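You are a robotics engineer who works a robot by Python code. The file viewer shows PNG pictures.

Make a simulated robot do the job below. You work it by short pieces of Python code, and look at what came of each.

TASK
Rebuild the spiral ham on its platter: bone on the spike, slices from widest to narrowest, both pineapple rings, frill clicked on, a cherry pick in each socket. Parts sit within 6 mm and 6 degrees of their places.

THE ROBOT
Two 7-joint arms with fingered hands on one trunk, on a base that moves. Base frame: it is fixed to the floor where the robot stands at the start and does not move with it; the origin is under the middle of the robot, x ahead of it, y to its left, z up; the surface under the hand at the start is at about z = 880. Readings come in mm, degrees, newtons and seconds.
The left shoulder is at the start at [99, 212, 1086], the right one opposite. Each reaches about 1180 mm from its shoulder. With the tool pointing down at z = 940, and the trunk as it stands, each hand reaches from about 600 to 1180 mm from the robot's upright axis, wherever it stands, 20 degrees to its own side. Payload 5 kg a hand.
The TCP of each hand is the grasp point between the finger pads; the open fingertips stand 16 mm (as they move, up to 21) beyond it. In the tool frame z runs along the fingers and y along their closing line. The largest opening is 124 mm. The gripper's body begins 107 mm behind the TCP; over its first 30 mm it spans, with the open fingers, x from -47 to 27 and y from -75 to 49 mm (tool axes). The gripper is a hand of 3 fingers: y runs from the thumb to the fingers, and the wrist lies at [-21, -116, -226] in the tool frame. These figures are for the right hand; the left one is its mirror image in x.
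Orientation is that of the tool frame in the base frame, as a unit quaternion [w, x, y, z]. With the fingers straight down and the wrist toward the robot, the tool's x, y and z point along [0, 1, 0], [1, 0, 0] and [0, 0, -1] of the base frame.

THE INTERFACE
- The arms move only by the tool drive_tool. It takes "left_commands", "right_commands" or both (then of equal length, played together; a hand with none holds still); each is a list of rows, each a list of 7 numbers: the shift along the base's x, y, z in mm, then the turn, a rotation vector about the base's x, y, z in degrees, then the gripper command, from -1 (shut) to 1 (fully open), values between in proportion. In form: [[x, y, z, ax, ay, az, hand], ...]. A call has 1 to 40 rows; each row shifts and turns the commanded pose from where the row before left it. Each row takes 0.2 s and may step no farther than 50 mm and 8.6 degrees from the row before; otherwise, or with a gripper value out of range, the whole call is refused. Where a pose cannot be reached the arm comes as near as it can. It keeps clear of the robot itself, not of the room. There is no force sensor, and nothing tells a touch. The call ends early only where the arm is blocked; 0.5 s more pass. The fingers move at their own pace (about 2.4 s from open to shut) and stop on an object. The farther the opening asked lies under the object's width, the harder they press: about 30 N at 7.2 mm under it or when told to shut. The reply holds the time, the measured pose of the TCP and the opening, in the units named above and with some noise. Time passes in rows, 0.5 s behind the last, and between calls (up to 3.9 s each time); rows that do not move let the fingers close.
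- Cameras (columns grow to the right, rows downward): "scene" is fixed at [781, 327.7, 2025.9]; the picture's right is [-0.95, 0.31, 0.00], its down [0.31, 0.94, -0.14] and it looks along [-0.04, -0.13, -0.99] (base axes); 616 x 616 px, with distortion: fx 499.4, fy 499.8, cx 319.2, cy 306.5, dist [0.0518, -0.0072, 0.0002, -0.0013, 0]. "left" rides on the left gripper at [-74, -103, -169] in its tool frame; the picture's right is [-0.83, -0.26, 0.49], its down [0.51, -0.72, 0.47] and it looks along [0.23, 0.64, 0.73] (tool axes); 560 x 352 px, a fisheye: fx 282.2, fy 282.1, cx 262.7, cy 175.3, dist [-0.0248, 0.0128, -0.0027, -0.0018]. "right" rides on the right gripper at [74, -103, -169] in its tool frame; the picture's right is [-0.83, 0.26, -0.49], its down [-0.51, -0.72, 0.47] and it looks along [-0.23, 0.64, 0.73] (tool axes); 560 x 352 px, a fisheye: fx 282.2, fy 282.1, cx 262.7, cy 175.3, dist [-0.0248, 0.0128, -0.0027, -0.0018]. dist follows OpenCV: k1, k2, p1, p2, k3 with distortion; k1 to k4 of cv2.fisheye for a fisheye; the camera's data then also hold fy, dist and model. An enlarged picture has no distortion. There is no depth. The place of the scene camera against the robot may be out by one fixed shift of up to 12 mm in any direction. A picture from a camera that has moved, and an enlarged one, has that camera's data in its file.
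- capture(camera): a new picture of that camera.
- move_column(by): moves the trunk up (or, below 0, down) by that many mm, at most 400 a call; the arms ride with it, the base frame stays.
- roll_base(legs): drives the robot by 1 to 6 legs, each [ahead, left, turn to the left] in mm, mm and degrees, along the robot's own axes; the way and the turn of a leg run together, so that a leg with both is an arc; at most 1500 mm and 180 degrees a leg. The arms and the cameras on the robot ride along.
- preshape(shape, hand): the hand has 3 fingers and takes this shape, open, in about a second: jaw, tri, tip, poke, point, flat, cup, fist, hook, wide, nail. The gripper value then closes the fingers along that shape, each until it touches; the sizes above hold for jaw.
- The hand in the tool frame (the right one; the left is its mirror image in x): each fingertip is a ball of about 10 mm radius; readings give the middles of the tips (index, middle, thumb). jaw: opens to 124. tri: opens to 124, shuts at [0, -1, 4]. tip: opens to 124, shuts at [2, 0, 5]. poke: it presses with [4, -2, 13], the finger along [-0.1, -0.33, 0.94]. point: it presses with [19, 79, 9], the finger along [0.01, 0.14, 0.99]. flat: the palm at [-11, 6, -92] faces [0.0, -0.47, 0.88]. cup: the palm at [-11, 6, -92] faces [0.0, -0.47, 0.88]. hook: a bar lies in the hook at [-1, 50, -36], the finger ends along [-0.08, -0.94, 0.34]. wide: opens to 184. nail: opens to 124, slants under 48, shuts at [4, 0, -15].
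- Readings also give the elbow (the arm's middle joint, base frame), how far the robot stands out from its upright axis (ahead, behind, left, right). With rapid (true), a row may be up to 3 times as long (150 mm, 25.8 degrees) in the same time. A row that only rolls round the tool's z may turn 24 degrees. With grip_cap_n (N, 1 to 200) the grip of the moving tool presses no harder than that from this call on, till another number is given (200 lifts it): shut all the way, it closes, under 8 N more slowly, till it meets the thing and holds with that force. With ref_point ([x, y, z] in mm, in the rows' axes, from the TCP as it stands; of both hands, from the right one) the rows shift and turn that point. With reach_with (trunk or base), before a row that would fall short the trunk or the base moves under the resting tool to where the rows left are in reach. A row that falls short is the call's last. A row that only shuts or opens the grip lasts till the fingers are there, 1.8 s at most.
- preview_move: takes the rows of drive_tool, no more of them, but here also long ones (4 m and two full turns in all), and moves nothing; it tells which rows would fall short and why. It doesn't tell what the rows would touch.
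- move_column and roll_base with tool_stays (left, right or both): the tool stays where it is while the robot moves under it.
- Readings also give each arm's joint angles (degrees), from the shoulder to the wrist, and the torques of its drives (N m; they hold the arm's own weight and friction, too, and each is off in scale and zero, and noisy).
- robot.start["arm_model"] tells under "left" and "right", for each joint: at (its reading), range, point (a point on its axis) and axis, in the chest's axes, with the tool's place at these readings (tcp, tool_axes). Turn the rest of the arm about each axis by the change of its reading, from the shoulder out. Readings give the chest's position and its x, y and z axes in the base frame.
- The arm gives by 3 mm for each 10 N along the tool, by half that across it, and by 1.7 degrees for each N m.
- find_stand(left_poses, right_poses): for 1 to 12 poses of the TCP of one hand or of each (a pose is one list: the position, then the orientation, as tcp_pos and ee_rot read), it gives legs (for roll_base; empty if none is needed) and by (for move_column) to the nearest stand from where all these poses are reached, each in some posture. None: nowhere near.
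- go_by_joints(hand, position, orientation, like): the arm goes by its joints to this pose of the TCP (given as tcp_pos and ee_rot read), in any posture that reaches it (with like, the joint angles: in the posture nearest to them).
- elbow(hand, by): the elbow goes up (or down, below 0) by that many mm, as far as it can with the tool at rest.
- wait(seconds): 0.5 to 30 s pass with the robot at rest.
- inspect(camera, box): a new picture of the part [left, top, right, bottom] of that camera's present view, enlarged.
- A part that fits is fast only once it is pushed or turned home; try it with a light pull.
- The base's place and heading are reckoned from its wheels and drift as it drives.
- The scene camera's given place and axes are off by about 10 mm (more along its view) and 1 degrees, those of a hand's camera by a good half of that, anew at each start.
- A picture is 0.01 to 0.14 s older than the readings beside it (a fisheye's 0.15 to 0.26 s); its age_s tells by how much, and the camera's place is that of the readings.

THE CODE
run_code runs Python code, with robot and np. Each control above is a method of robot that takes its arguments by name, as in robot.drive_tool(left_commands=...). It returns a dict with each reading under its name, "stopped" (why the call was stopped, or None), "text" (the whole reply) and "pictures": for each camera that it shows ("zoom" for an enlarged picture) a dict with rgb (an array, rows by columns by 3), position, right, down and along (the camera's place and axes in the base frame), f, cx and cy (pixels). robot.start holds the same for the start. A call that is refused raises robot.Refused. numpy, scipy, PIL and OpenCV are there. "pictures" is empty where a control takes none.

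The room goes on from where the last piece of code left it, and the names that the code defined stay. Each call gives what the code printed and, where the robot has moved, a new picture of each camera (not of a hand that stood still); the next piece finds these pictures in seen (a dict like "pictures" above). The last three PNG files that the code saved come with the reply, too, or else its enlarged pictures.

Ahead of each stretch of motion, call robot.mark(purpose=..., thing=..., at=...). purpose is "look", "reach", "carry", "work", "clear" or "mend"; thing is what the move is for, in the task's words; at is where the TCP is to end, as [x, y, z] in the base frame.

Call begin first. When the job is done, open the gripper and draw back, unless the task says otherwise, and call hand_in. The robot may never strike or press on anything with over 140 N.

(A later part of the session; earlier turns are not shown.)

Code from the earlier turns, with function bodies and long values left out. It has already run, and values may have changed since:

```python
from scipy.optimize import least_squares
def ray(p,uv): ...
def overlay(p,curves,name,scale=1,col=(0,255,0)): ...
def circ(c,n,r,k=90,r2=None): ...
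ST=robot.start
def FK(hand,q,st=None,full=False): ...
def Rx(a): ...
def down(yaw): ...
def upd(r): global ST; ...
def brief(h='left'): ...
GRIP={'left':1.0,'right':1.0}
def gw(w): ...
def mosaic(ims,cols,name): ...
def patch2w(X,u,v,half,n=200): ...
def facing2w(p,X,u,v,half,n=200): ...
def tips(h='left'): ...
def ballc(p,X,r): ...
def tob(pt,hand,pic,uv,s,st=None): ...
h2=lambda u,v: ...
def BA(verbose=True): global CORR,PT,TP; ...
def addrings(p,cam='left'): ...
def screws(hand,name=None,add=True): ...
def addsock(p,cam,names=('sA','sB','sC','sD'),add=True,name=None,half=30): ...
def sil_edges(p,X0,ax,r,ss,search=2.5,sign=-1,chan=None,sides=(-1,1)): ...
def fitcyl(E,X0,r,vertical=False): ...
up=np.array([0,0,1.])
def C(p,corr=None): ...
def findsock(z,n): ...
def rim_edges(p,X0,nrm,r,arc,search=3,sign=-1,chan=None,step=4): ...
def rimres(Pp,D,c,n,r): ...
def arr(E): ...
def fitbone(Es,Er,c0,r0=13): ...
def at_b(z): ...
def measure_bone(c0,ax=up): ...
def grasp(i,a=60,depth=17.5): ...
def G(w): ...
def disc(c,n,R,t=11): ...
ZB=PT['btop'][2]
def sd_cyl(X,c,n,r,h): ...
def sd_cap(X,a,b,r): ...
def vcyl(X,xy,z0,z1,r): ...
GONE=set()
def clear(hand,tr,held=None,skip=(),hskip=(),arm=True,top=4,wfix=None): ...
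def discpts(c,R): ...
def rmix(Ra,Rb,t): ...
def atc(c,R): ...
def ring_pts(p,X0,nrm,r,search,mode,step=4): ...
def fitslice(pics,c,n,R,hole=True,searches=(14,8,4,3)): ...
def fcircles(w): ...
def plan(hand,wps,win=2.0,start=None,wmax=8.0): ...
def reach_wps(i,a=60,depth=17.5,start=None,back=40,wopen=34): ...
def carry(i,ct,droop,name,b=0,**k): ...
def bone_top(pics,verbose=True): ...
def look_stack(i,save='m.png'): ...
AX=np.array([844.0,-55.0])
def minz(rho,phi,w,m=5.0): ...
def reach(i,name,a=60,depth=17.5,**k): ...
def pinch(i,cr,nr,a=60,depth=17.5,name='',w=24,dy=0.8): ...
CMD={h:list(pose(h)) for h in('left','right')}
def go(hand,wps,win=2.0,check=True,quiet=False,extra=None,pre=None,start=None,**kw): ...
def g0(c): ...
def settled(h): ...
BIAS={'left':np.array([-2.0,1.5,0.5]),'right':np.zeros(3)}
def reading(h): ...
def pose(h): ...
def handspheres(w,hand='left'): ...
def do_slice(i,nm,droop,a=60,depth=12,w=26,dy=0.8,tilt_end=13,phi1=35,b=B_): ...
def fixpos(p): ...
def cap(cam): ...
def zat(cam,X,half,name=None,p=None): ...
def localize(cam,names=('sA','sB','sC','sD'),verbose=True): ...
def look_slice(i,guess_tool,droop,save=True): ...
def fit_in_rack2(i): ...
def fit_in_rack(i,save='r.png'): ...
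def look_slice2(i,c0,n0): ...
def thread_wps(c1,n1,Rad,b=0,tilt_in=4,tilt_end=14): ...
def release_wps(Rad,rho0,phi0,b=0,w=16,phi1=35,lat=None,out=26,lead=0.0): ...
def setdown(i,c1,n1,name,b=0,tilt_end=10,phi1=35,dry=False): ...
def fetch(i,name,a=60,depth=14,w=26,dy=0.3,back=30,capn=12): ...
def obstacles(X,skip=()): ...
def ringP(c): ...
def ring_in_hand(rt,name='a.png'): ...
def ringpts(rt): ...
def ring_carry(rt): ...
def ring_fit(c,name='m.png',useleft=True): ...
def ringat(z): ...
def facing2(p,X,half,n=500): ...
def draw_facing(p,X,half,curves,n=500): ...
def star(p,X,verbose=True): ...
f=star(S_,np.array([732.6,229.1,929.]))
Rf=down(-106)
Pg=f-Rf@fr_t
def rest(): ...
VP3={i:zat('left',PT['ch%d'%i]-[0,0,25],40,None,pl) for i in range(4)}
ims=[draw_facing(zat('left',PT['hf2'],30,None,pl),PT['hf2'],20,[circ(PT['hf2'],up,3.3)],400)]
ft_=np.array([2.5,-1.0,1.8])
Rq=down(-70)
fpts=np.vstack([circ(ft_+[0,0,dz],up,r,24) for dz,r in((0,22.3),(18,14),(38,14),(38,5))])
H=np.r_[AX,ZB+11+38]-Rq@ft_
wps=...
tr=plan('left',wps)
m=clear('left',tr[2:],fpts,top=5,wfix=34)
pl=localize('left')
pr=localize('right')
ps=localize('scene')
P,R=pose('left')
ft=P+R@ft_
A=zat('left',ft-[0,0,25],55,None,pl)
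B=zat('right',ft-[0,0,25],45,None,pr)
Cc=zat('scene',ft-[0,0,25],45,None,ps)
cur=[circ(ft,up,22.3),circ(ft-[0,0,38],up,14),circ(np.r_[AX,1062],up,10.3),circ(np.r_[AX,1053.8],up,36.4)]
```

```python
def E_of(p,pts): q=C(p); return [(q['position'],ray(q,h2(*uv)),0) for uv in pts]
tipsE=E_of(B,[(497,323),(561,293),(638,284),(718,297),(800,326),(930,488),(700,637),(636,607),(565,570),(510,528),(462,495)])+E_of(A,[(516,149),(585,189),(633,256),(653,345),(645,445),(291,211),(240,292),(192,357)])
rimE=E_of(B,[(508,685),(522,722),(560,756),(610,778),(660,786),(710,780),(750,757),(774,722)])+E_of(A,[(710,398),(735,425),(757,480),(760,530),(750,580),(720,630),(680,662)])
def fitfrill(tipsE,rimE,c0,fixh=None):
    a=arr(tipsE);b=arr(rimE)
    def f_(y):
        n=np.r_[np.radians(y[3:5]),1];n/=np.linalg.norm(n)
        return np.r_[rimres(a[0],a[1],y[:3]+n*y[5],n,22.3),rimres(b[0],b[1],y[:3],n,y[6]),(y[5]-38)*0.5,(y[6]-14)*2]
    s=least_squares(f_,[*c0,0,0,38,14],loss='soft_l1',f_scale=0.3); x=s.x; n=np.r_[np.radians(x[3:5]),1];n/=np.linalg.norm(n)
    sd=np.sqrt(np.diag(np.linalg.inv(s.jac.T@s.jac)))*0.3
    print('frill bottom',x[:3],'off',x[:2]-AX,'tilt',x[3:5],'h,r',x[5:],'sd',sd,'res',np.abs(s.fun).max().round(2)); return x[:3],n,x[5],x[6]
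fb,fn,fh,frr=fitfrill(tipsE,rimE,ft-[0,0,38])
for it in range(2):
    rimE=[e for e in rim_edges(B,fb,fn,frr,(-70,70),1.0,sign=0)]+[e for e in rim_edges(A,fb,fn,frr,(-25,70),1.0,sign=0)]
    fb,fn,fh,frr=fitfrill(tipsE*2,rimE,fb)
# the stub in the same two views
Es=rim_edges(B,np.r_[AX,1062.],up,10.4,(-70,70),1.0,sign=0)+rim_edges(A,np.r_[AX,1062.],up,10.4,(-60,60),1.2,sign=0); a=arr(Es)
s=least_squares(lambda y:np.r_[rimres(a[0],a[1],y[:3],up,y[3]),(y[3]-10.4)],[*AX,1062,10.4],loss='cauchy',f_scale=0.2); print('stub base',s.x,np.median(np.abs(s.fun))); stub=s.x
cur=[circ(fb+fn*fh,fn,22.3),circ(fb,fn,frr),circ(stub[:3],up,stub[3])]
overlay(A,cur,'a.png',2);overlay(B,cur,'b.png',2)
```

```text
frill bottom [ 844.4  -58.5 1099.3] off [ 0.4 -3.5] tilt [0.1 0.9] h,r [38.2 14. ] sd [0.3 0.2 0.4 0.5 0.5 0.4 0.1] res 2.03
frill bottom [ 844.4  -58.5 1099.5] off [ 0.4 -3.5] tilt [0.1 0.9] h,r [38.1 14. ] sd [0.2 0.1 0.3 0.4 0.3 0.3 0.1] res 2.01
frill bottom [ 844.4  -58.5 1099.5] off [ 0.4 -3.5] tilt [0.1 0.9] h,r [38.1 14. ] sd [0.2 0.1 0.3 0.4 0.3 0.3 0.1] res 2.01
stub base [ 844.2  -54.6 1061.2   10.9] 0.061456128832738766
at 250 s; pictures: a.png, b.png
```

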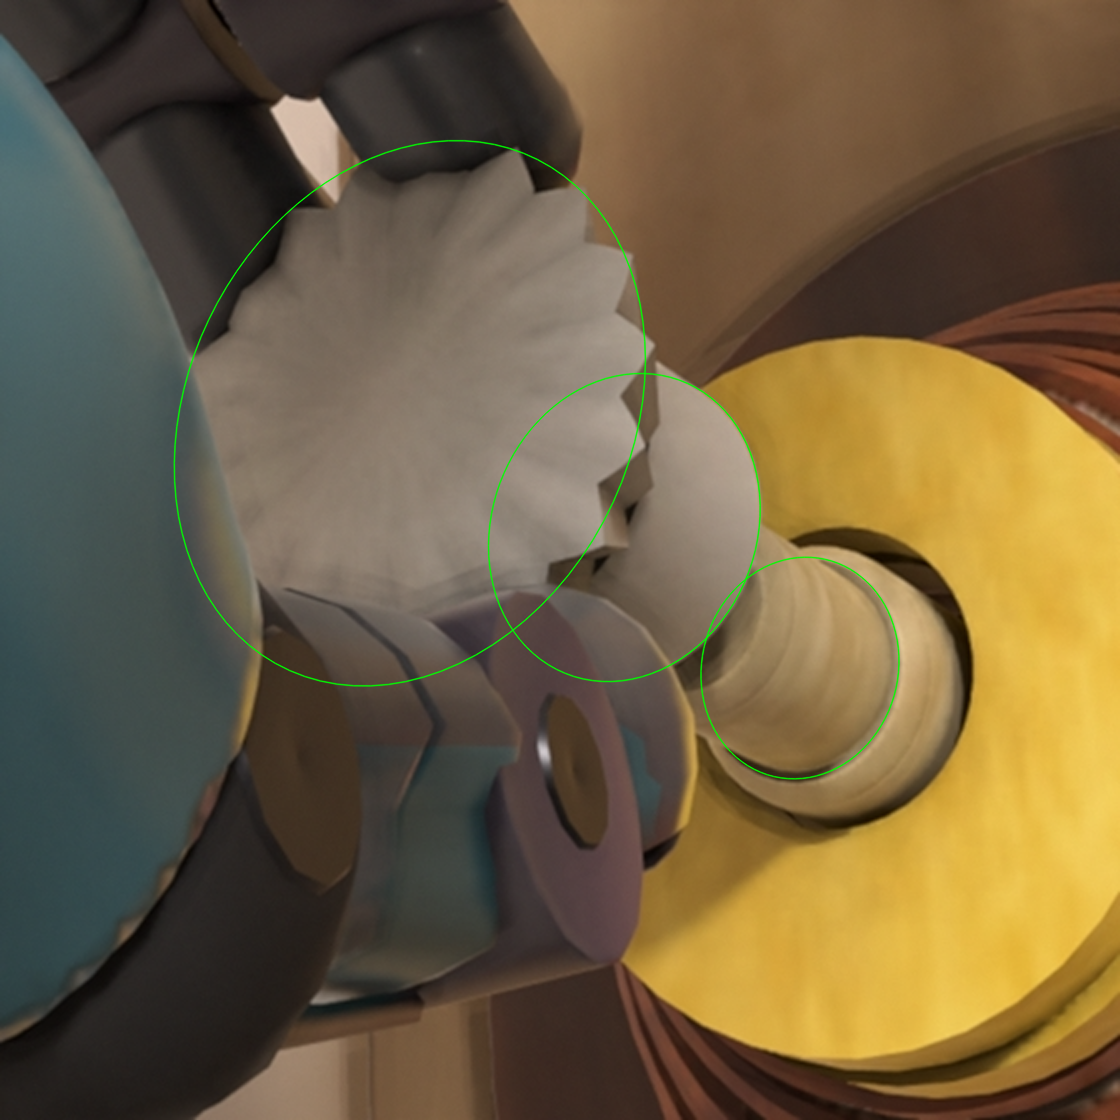

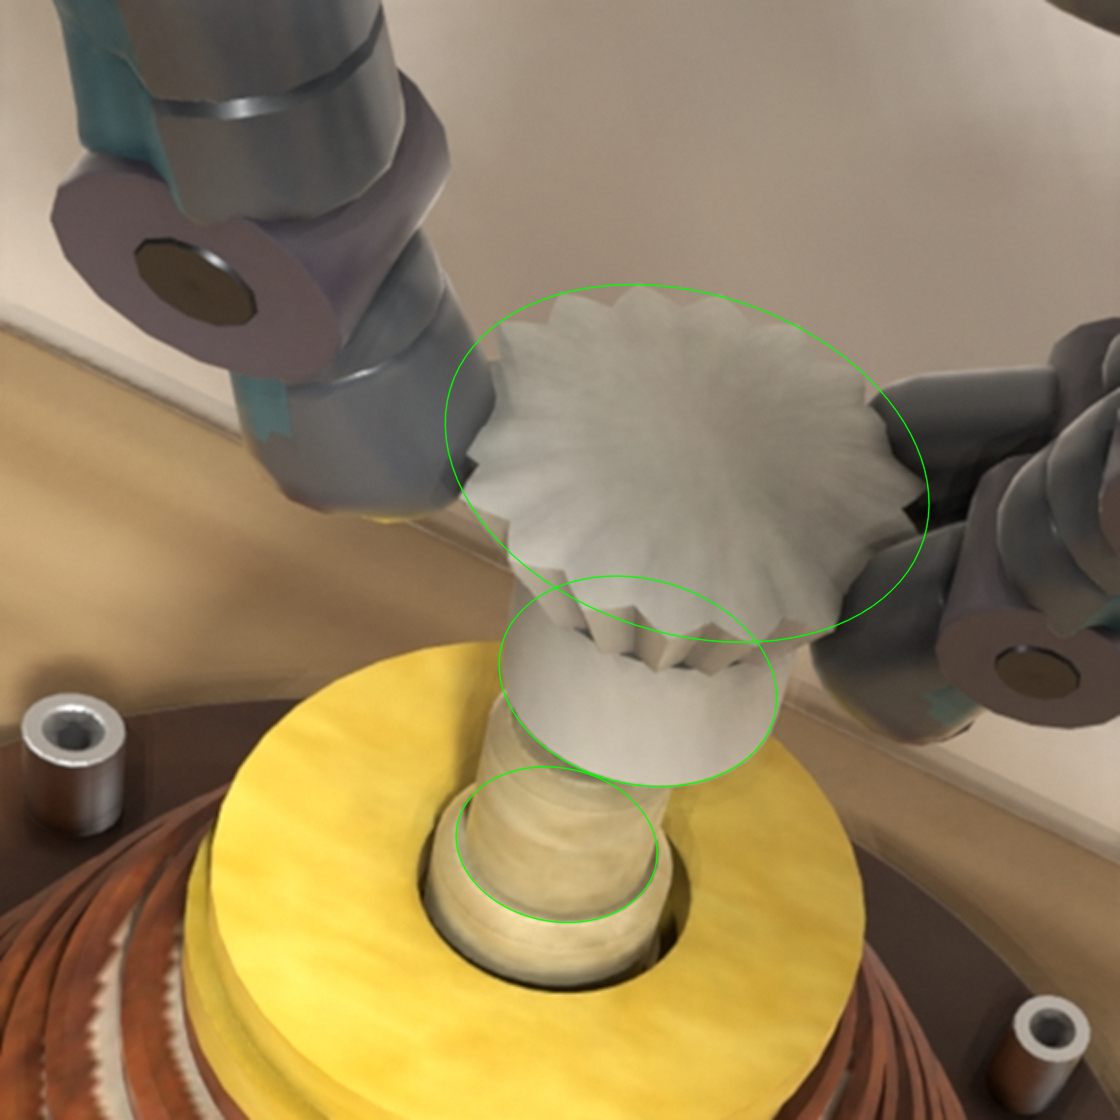

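```python
def force(hand,base):
    q=np.array(ST[hand+'_joint angles']); P0_=FK(hand,q)[0]; J=np.array([(FK(hand,q+np.eye(7)[k]*0.1)[0]-P0_)/np.radians(0.1)/1000 for k in range(7)])
    dt=np.array(ST[hand+'_joint torques'])-np.array(base); w=np.array([.6,.6,.8,1,2,2,2])
    return -np.linalg.lstsq(J*w[:,None],dt*w,rcond=None)[0]
T0=ST['left_joint torques']; P,R=pose('left'); fbt=R.T@(fb-P); Rn=Rx(0.7)@R; TG=np.array([844.1,-54.8])
def fat(z): return np.r_[TG,z]-Rn@fbt
go('left',[(fat(1093),Rn,-1,4),(fat(1077),Rn,-1,6)]); rest()
print('reading-target',reading('left')[0]-fat(1077),'force',force('left',T0),ST['left_fingertips'])
def look_frill(fb,fn):
    pl=localize('left',verbose=False); pr=localize('right',verbose=False)
    A=zat('left',fb+[0,0,12],55,None,pl);B=zat('right',fb+[0,0,12],40,None,pr)
    for sr in(3,1.5,1):
        E=rim_edges(B,fb,fn,14,(-65,65),sr,sign=-1,chan=[0,0,1])+rim_edges(A,fb,fn,14,(-25,65),sr,sign=-1,chan=[0,0,1]); a=arr(E)
        s=least_squares(lambda y:np.r_[rimres(a[0],a[1],y,fn,14)],fb,loss='cauchy',f_scale=0.2); fb=s.x
    print('frill bottom',fb,'med %.2f'%np.median(np.abs(s.fun)))
    cur=[circ(fb+fn*38,fn,22.3),circ(fb,fn,14),circ(np.r_[AX,1061.5],up,13)]
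    overlay(A,cur,'a.png',2);overlay(B,cur,'b.png',2); return fb
P,R=pose('left'); fb2=look_frill(P+R@fbt,up)
```

```text
7 rows
t 251.6 stopped None left [ 841.2  -53.8 1116.3] z [-0.002, 0.01, -1.0] y [0.337, -0.941, -0.01] w 31.1
  q [111.6, 20.8, -61.7, 75.4, 88.1, -78.4, -18.9] elbow [534.0, 352.5, 1178.2] chest [58.9, 0.7, 1226.9] base [1.5, 0.2, -0.1]
  bias [-2.4  1.2  0.1]
reading-target [-1.  -0.4 -1. ] force [ 0.3 -0.3 -0.1] [[-8.0, 23.9, 4.2], [15.2, 22.8, 4.0], [-1.0, -27.7, 3.5]]
frill bottom [ 843.8  -54.  1077. ] med 0.03
at 252 s; pictures: scene, left, a.png, b.png
```

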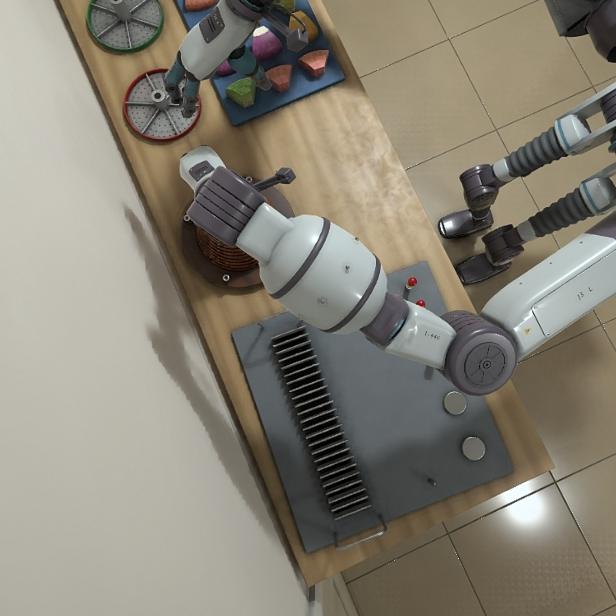

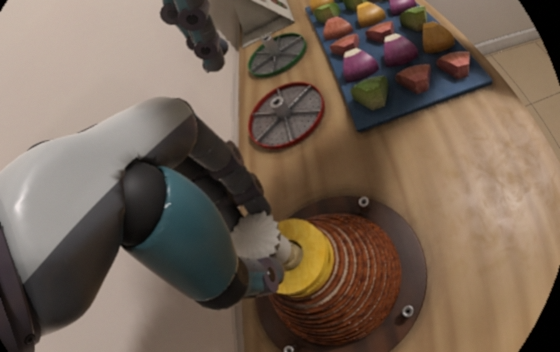

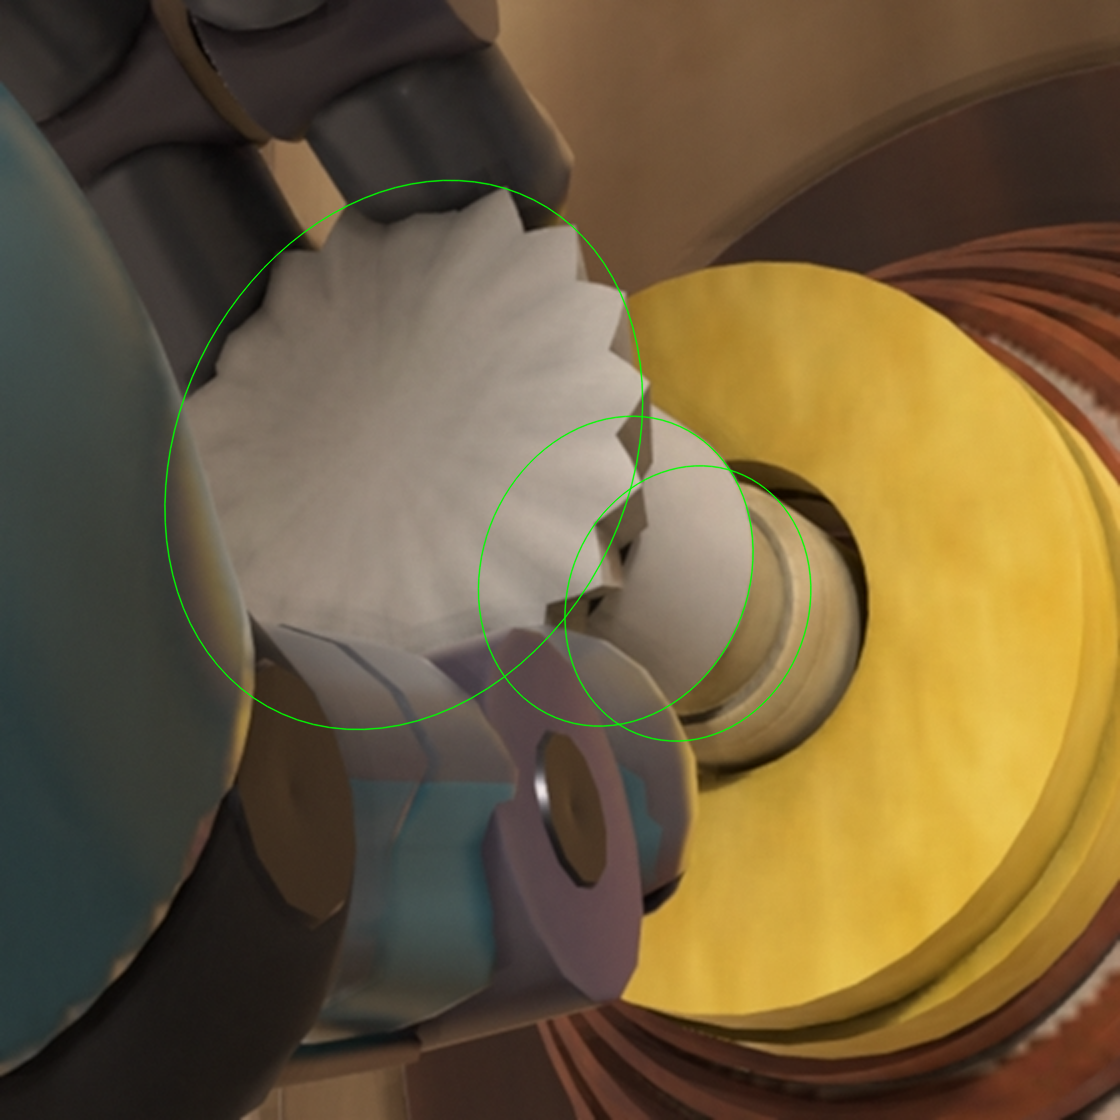

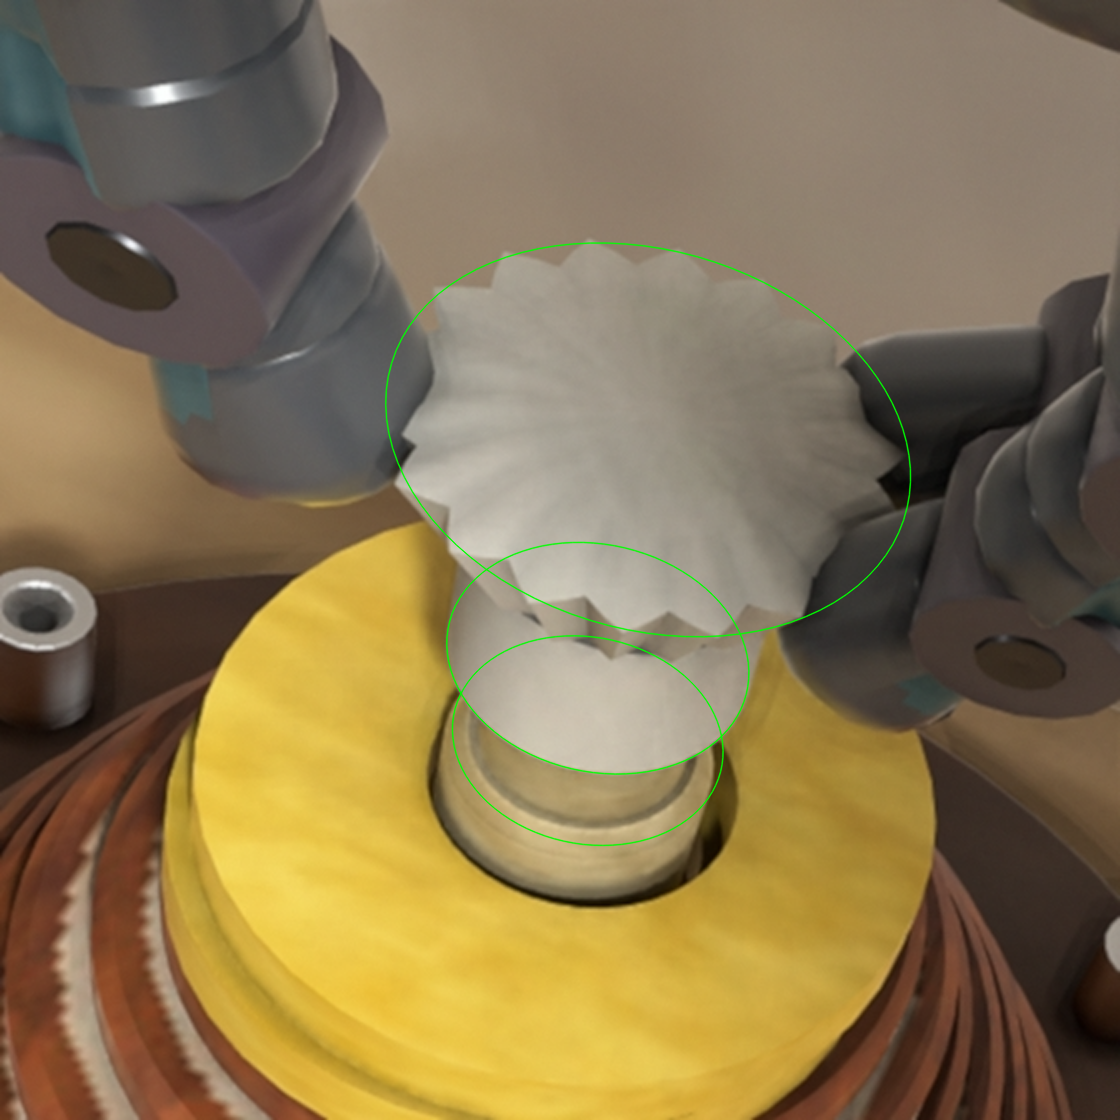

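```python
import inspect as _i
print(pose('left')); print(reading('left')); print(CMD['left'], BIAS, GRIP)
print(fat(1077.0), fat(1062))
print(force('left',T0))
```

```text
(array([ 841.2,  -53.7, 1116.3]), array([[ 0.9,  0.3, -0. ],
       [ 0.3, -0.9,  0. ],
       [ 0. , -0. , -1. ]]))
(array([ 840.5,  -54.1, 1115.4]), array([[ 0.9,  0.3, -0. ],
       [ 0.3, -0.9,  0. ],
       [ 0. , -0. , -1. ]]))
[array([ 843.7,  -55. , 1116.2]), array([[ 0.9,  0.3, -0. ],
       [ 0.3, -0.9,  0. ],
       [ 0. , -0. , -1. ]])] {'left': array([-2.1,  1.4,  0.5]), 'right': array([0.3, 0. , 0.3])} {'left': -1.0, 'right': 1.0}
[ 841.5  -53.7 1116.4] [ 841.5  -53.7 1101.4]
[ 0.3 -0.3 -0.1]
at 252 s; pictures: none, as the robot has not moved
```

```python
tgt=fat(1061.0)+[0,-0.3,0]
robot.mark(purpose='work',thing='frill',at=[float(v) for v in tgt])
go('left',[(tgt,Rn,-1,3.0)],grip_cap_n=18)
print(force('left',T0), reading('left')[0], ST['left_gripper_width'])
rest()
print(force('left',T0), reading('left')[0], ST['left_gripper_width'])
P,R=reading('left')
fb=look_frill(P+R@fbt,up)
print(fb-(P+R@fbt))
```

```text
8 rows
t 254.1 stopped None left [ 841.6  -54.1 1100.3] z [0.009, 0.016, -1.0] y [0.337, -0.941, -0.012] w 27.5
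  q [110.4, 21.2, -62.0, 76.4, 86.9, -77.3, -19.1] elbow [534.0, 353.7, 1168.8] chest [58.5, 0.6, 1226.9] base [1.5, 0.2, -0.1]
  bias [-2.3  1.2  0. ]
[-0.4 -1.1  1.1] [ 841.   -54.7 1099.1] 27.5
[-0.8 -1.   1.4] [ 841.1  -54.6 1098.7] 27.6
frill bottom [ 842.8  -55.3 1055.6] med 0.12
[-1.1  0.2 -3.8]
at 255 s; pictures: scene, left, a.png, b.png
```

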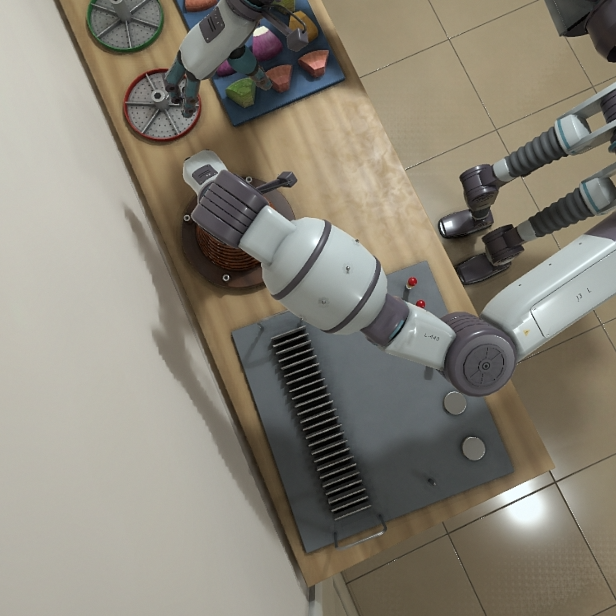

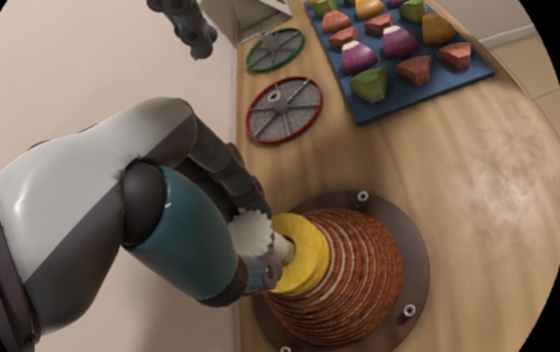

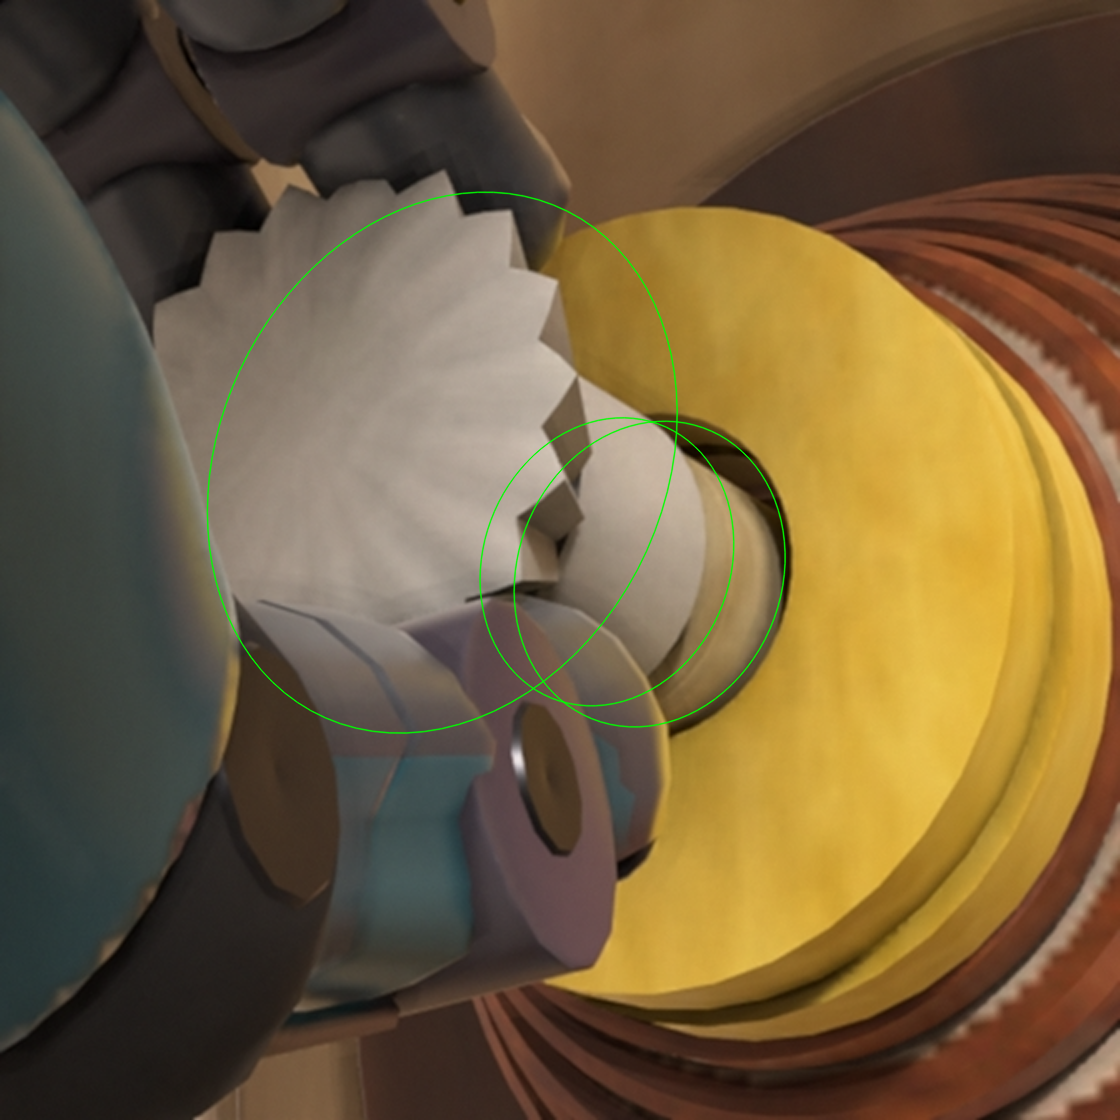

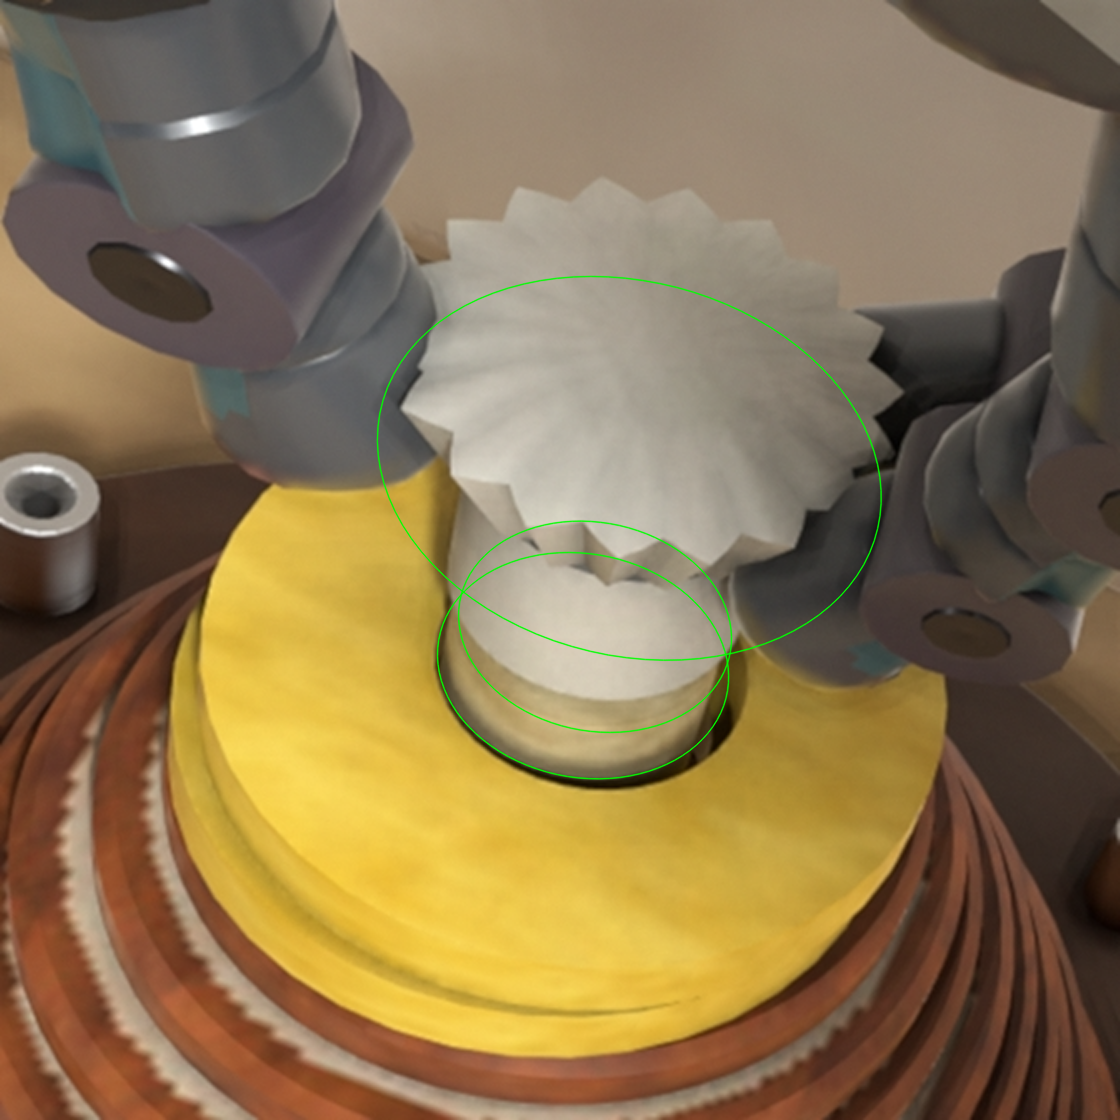

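```python
fb=look_frill(np.array([844,-54.8,1067.0]),up)
print(tips('left'))
```

```text
frill bottom [ 844.8  -53.7 1067.7] med 0.04
[[ 840.4  -75.9 1095.8]
 [ 863.8  -68.3 1096.6]
 [ 832.6  -31.3 1096.9]]
at 255 s; pictures: a.png, b.png
```

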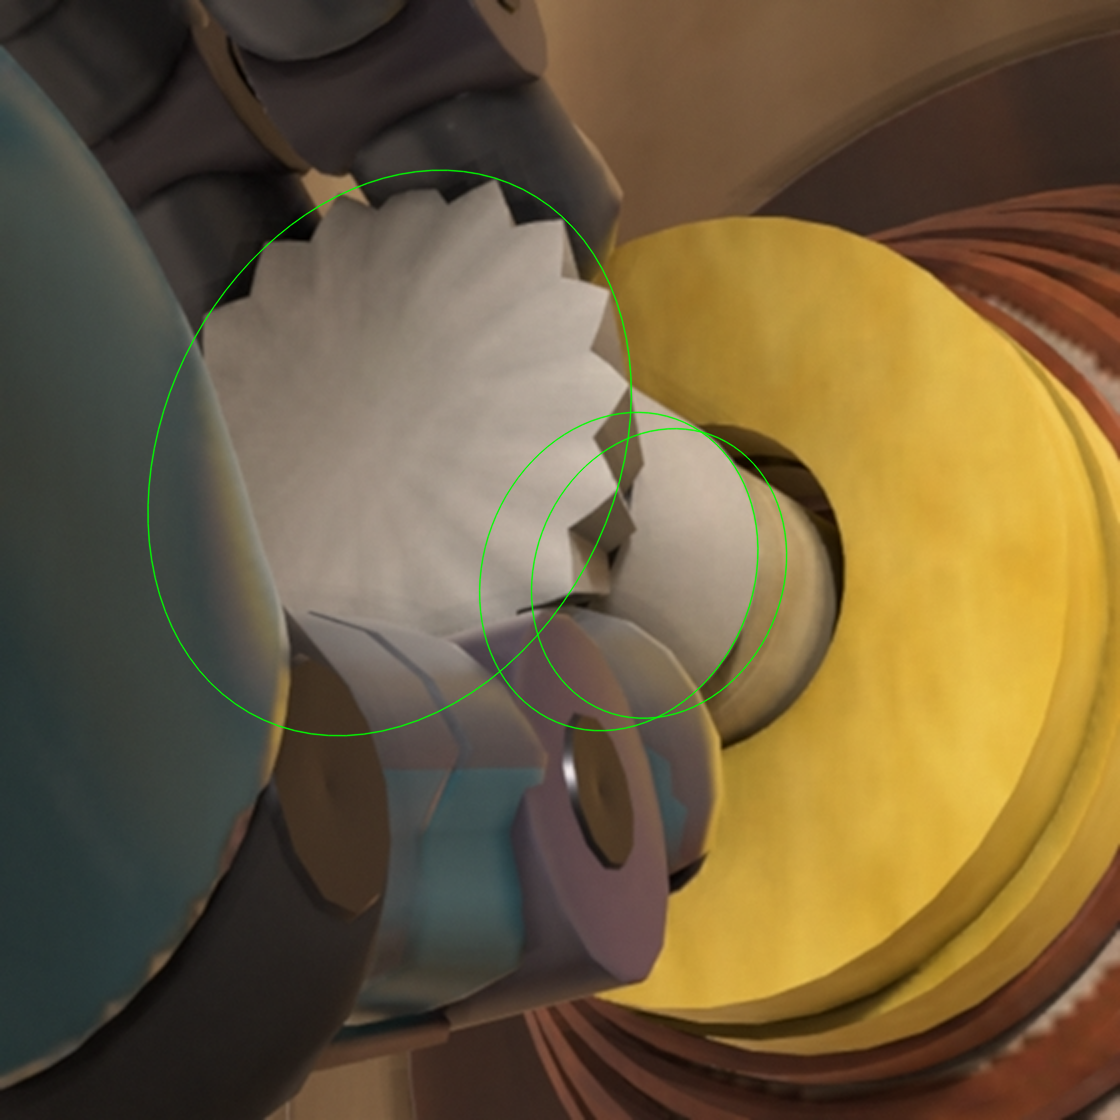

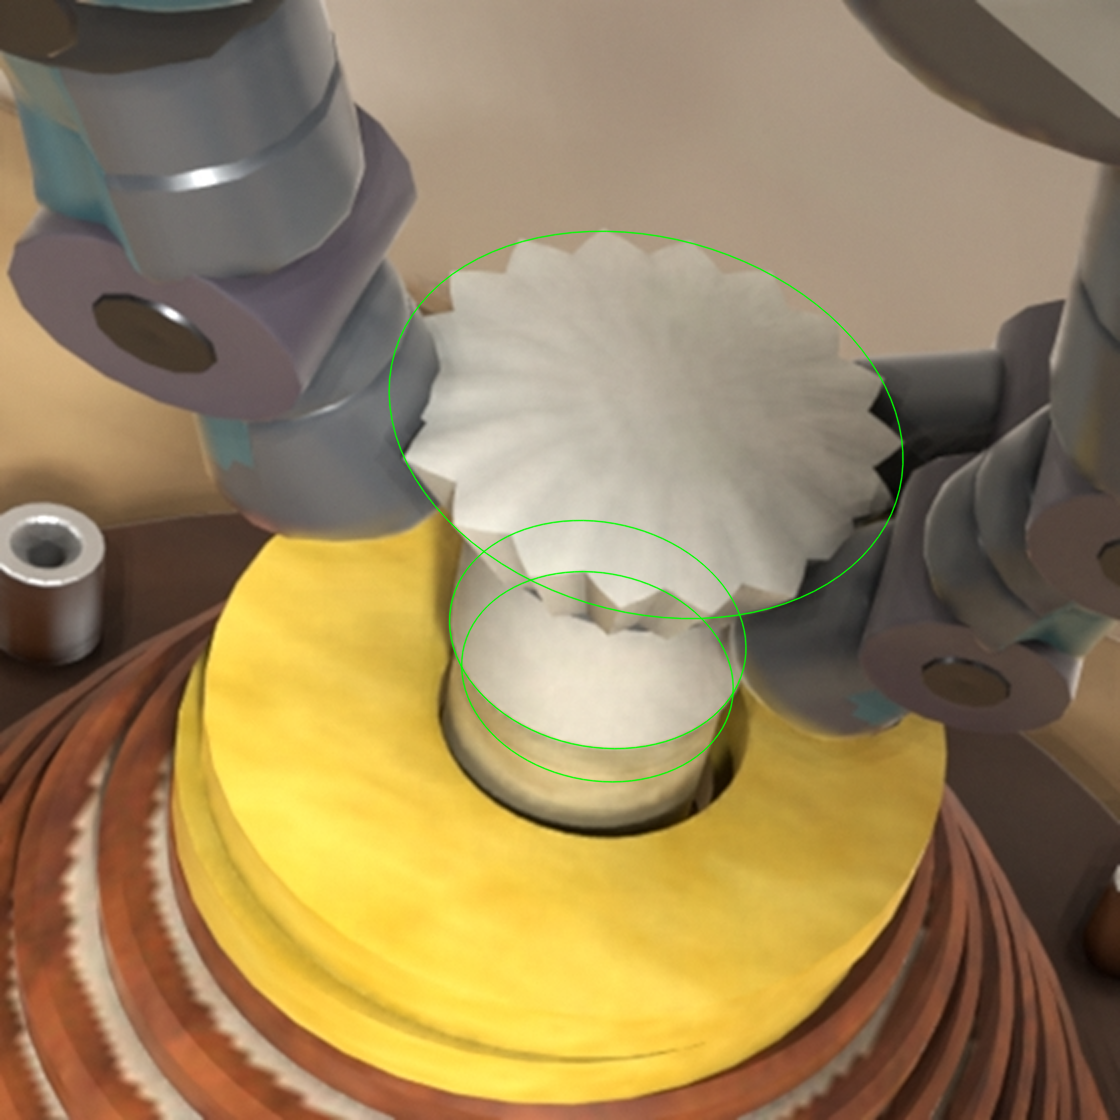

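```python
P0c=CMD['left'][0]+BIAS['left']
tgt=P0c+[0.3,0.2,-16]
robot.mark(purpose='work',thing='frill',at=[float(v) for v in tgt])
go('left',[(tgt,Rn,-1,3.0)],grip_cap_n=26,start=(P0c,CMD['left'][1]))
print(force('left',T0), reading('left')[0], ST['left_gripper_width'], CMD['left'][0]+BIAS['left'])
fb=look_frill(np.array([844.8,-53.7,1067.0]),up)
print(tips('left'))
```

```text
8 rows
t 256.4 stopped None left [ 840.7  -54.6 1089.2] z [0.012, 0.002, -1.0] y [0.331, -0.944, 0.002] w 22.6
  q [109.3, 21.4, -61.7, 76.8, 86.8, -76.5, -19.7] elbow [530.9, 358.7, 1158.6] chest [57.2, -0.4, 1228.5] base [1.5, 0.2, -0.1]
  bias [-3.5  0.5  4.9]
[-0.2 -0.2 13.6] [ 840.7  -54.6 1089.2] 22.6 [ 842.1  -53.7 1084.8]
frill bottom [ 845.7  -54.1 1065.5] med 0.12
[[ 836.6  -71.3 1086.4]
 [ 861.1  -66.5 1085.8]
 [ 833.   -35.8 1087. ]]
at 256 s; pictures: scene, left, a.png, b.png
```

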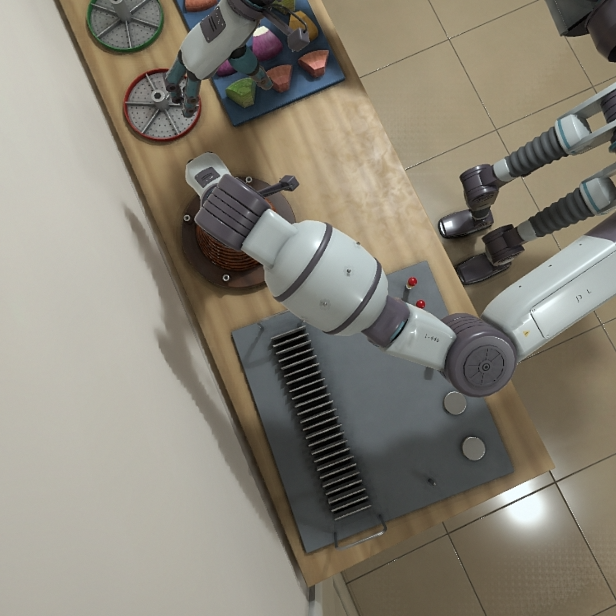

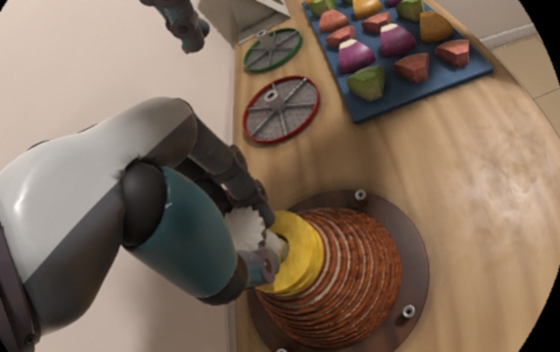

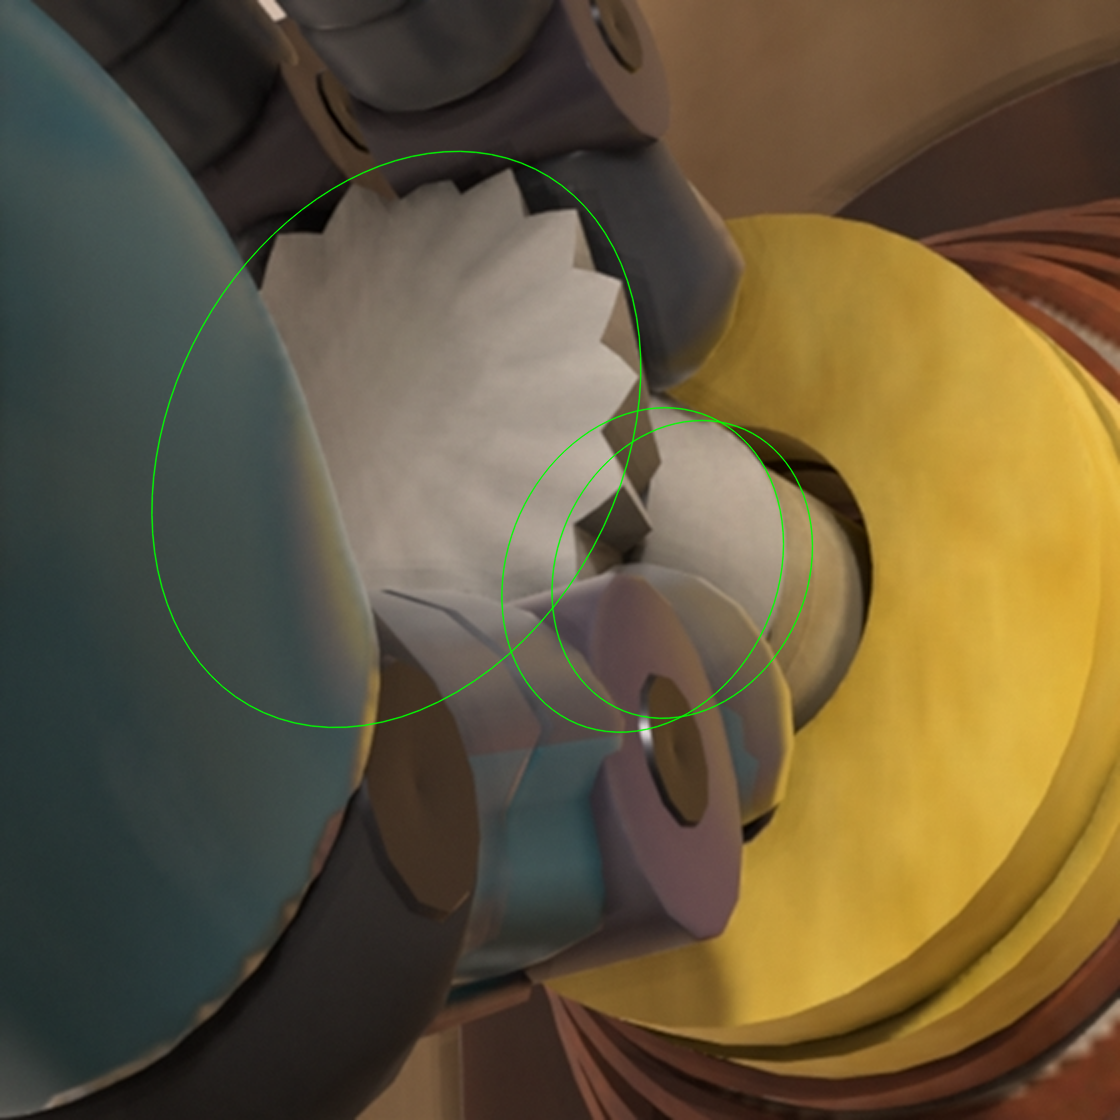

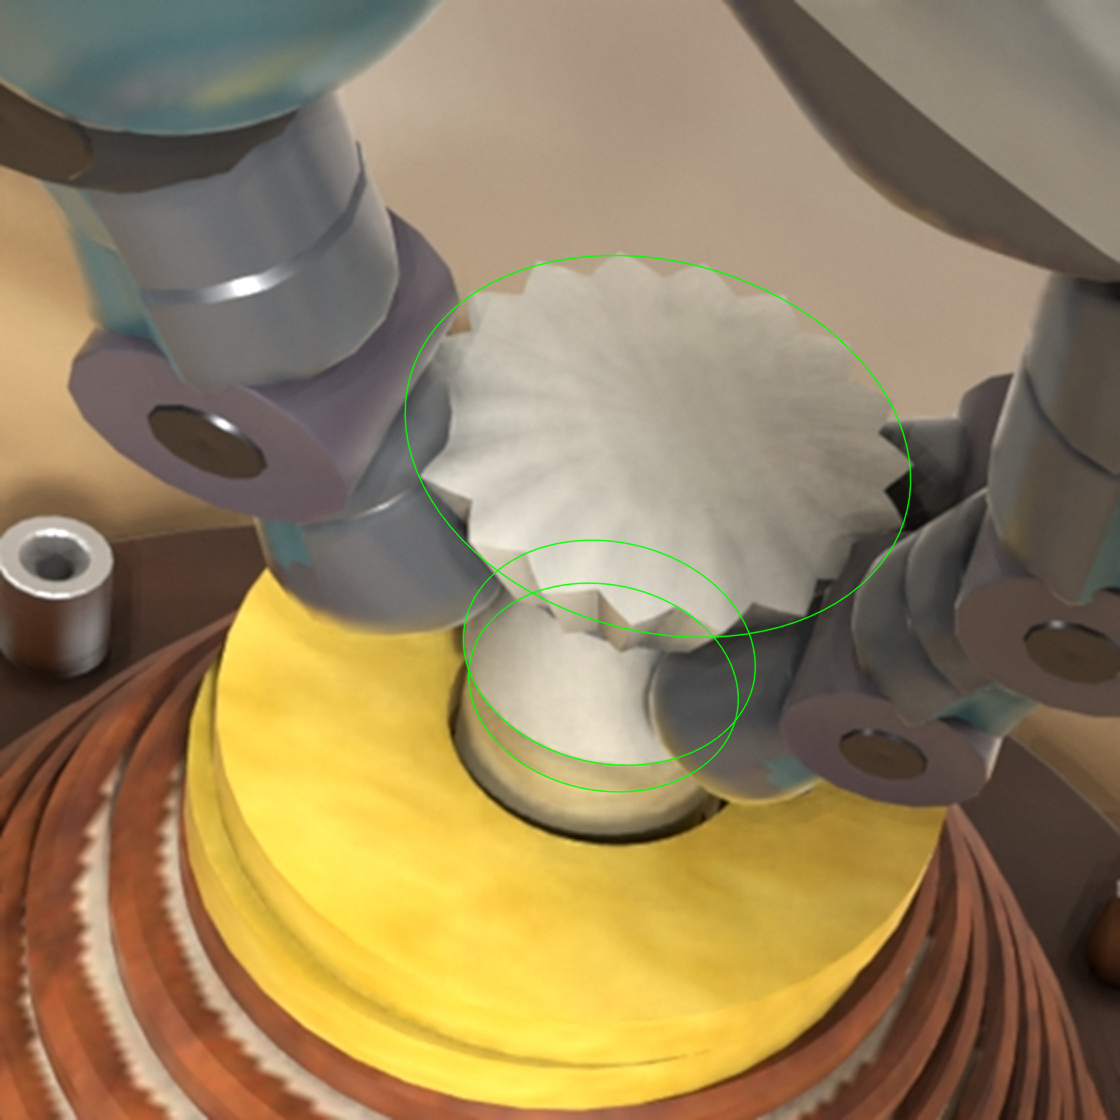

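```python
def fzoom():
    pr=localize('right',verbose=False); return zat('right',np.r_[AX,1076.0],40,None,pr)
def fbottom(B,z0):
    # frill bottom height from the right camera alone, axis taken as the bone's
    c=np.array([844.8,-54.0,z0])
    for sr in(2.0,1.2,0.8):
        E=rim_edges(B,c,up,14,(-45,25),sr,sign=-1,chan=[0,0,1]); a=arr(E)
        s=least_squares(lambda y:rimres(a[0],a[1],np.r_[c[:2],y[0]],up,14),[c[2]],loss='cauchy',f_scale=0.2); c[2]=s.x[0]
    return round(float(c[2]),2), round(float(np.median(np.abs(s.fun))),2)
B1=fzoom(); print(fbottom(B1,1066))
P0c=CMD['left'][0]+BIAS['left']
tgt=P0c+[0,0,-6]
robot.mark(purpose='work',thing='frill',at=[float(v) for v in tgt])
go('left',[(tgt,Rn,-1,2.0)],grip_cap_n=30,start=(P0c,CMD['left'][1]))
print(force('left',T0), reading('left')[0], ST['left_gripper_width'], CMD['left'][0]+BIAS['left'])
B2=fzoom(); print(fbottom(B2,1065))
from PIL import Image
Image.fromarray(np.hstack([B1['rgb'],B2['rgb']])).resize((1680,840),Image.LANCZOS).save('a.png')
```

```text
(1067.04, 0.09)
5 rows
t 257.6 stopped None left [ 840.7  -55.3 1087.8] z [0.014, 0.0, -1.0] y [0.329, -0.944, 0.004] w 22.7
  q [109.1, 21.4, -61.7, 76.8, 86.6, -76.4, -19.8] elbow [527.5, 356.4, 1155.8] chest [57.5, 0.6, 1228.4] base [1.5, 0.2, -0.1]
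  bias [-3.5 -0.2  9.5]
[-1.9  1.1 22.7] [ 840.7  -55.3 1087.8] 22.7 [ 842.1  -53.7 1078.8]
(1067.28, 0.28)
at 258 s; pictures: scene, a.png
```

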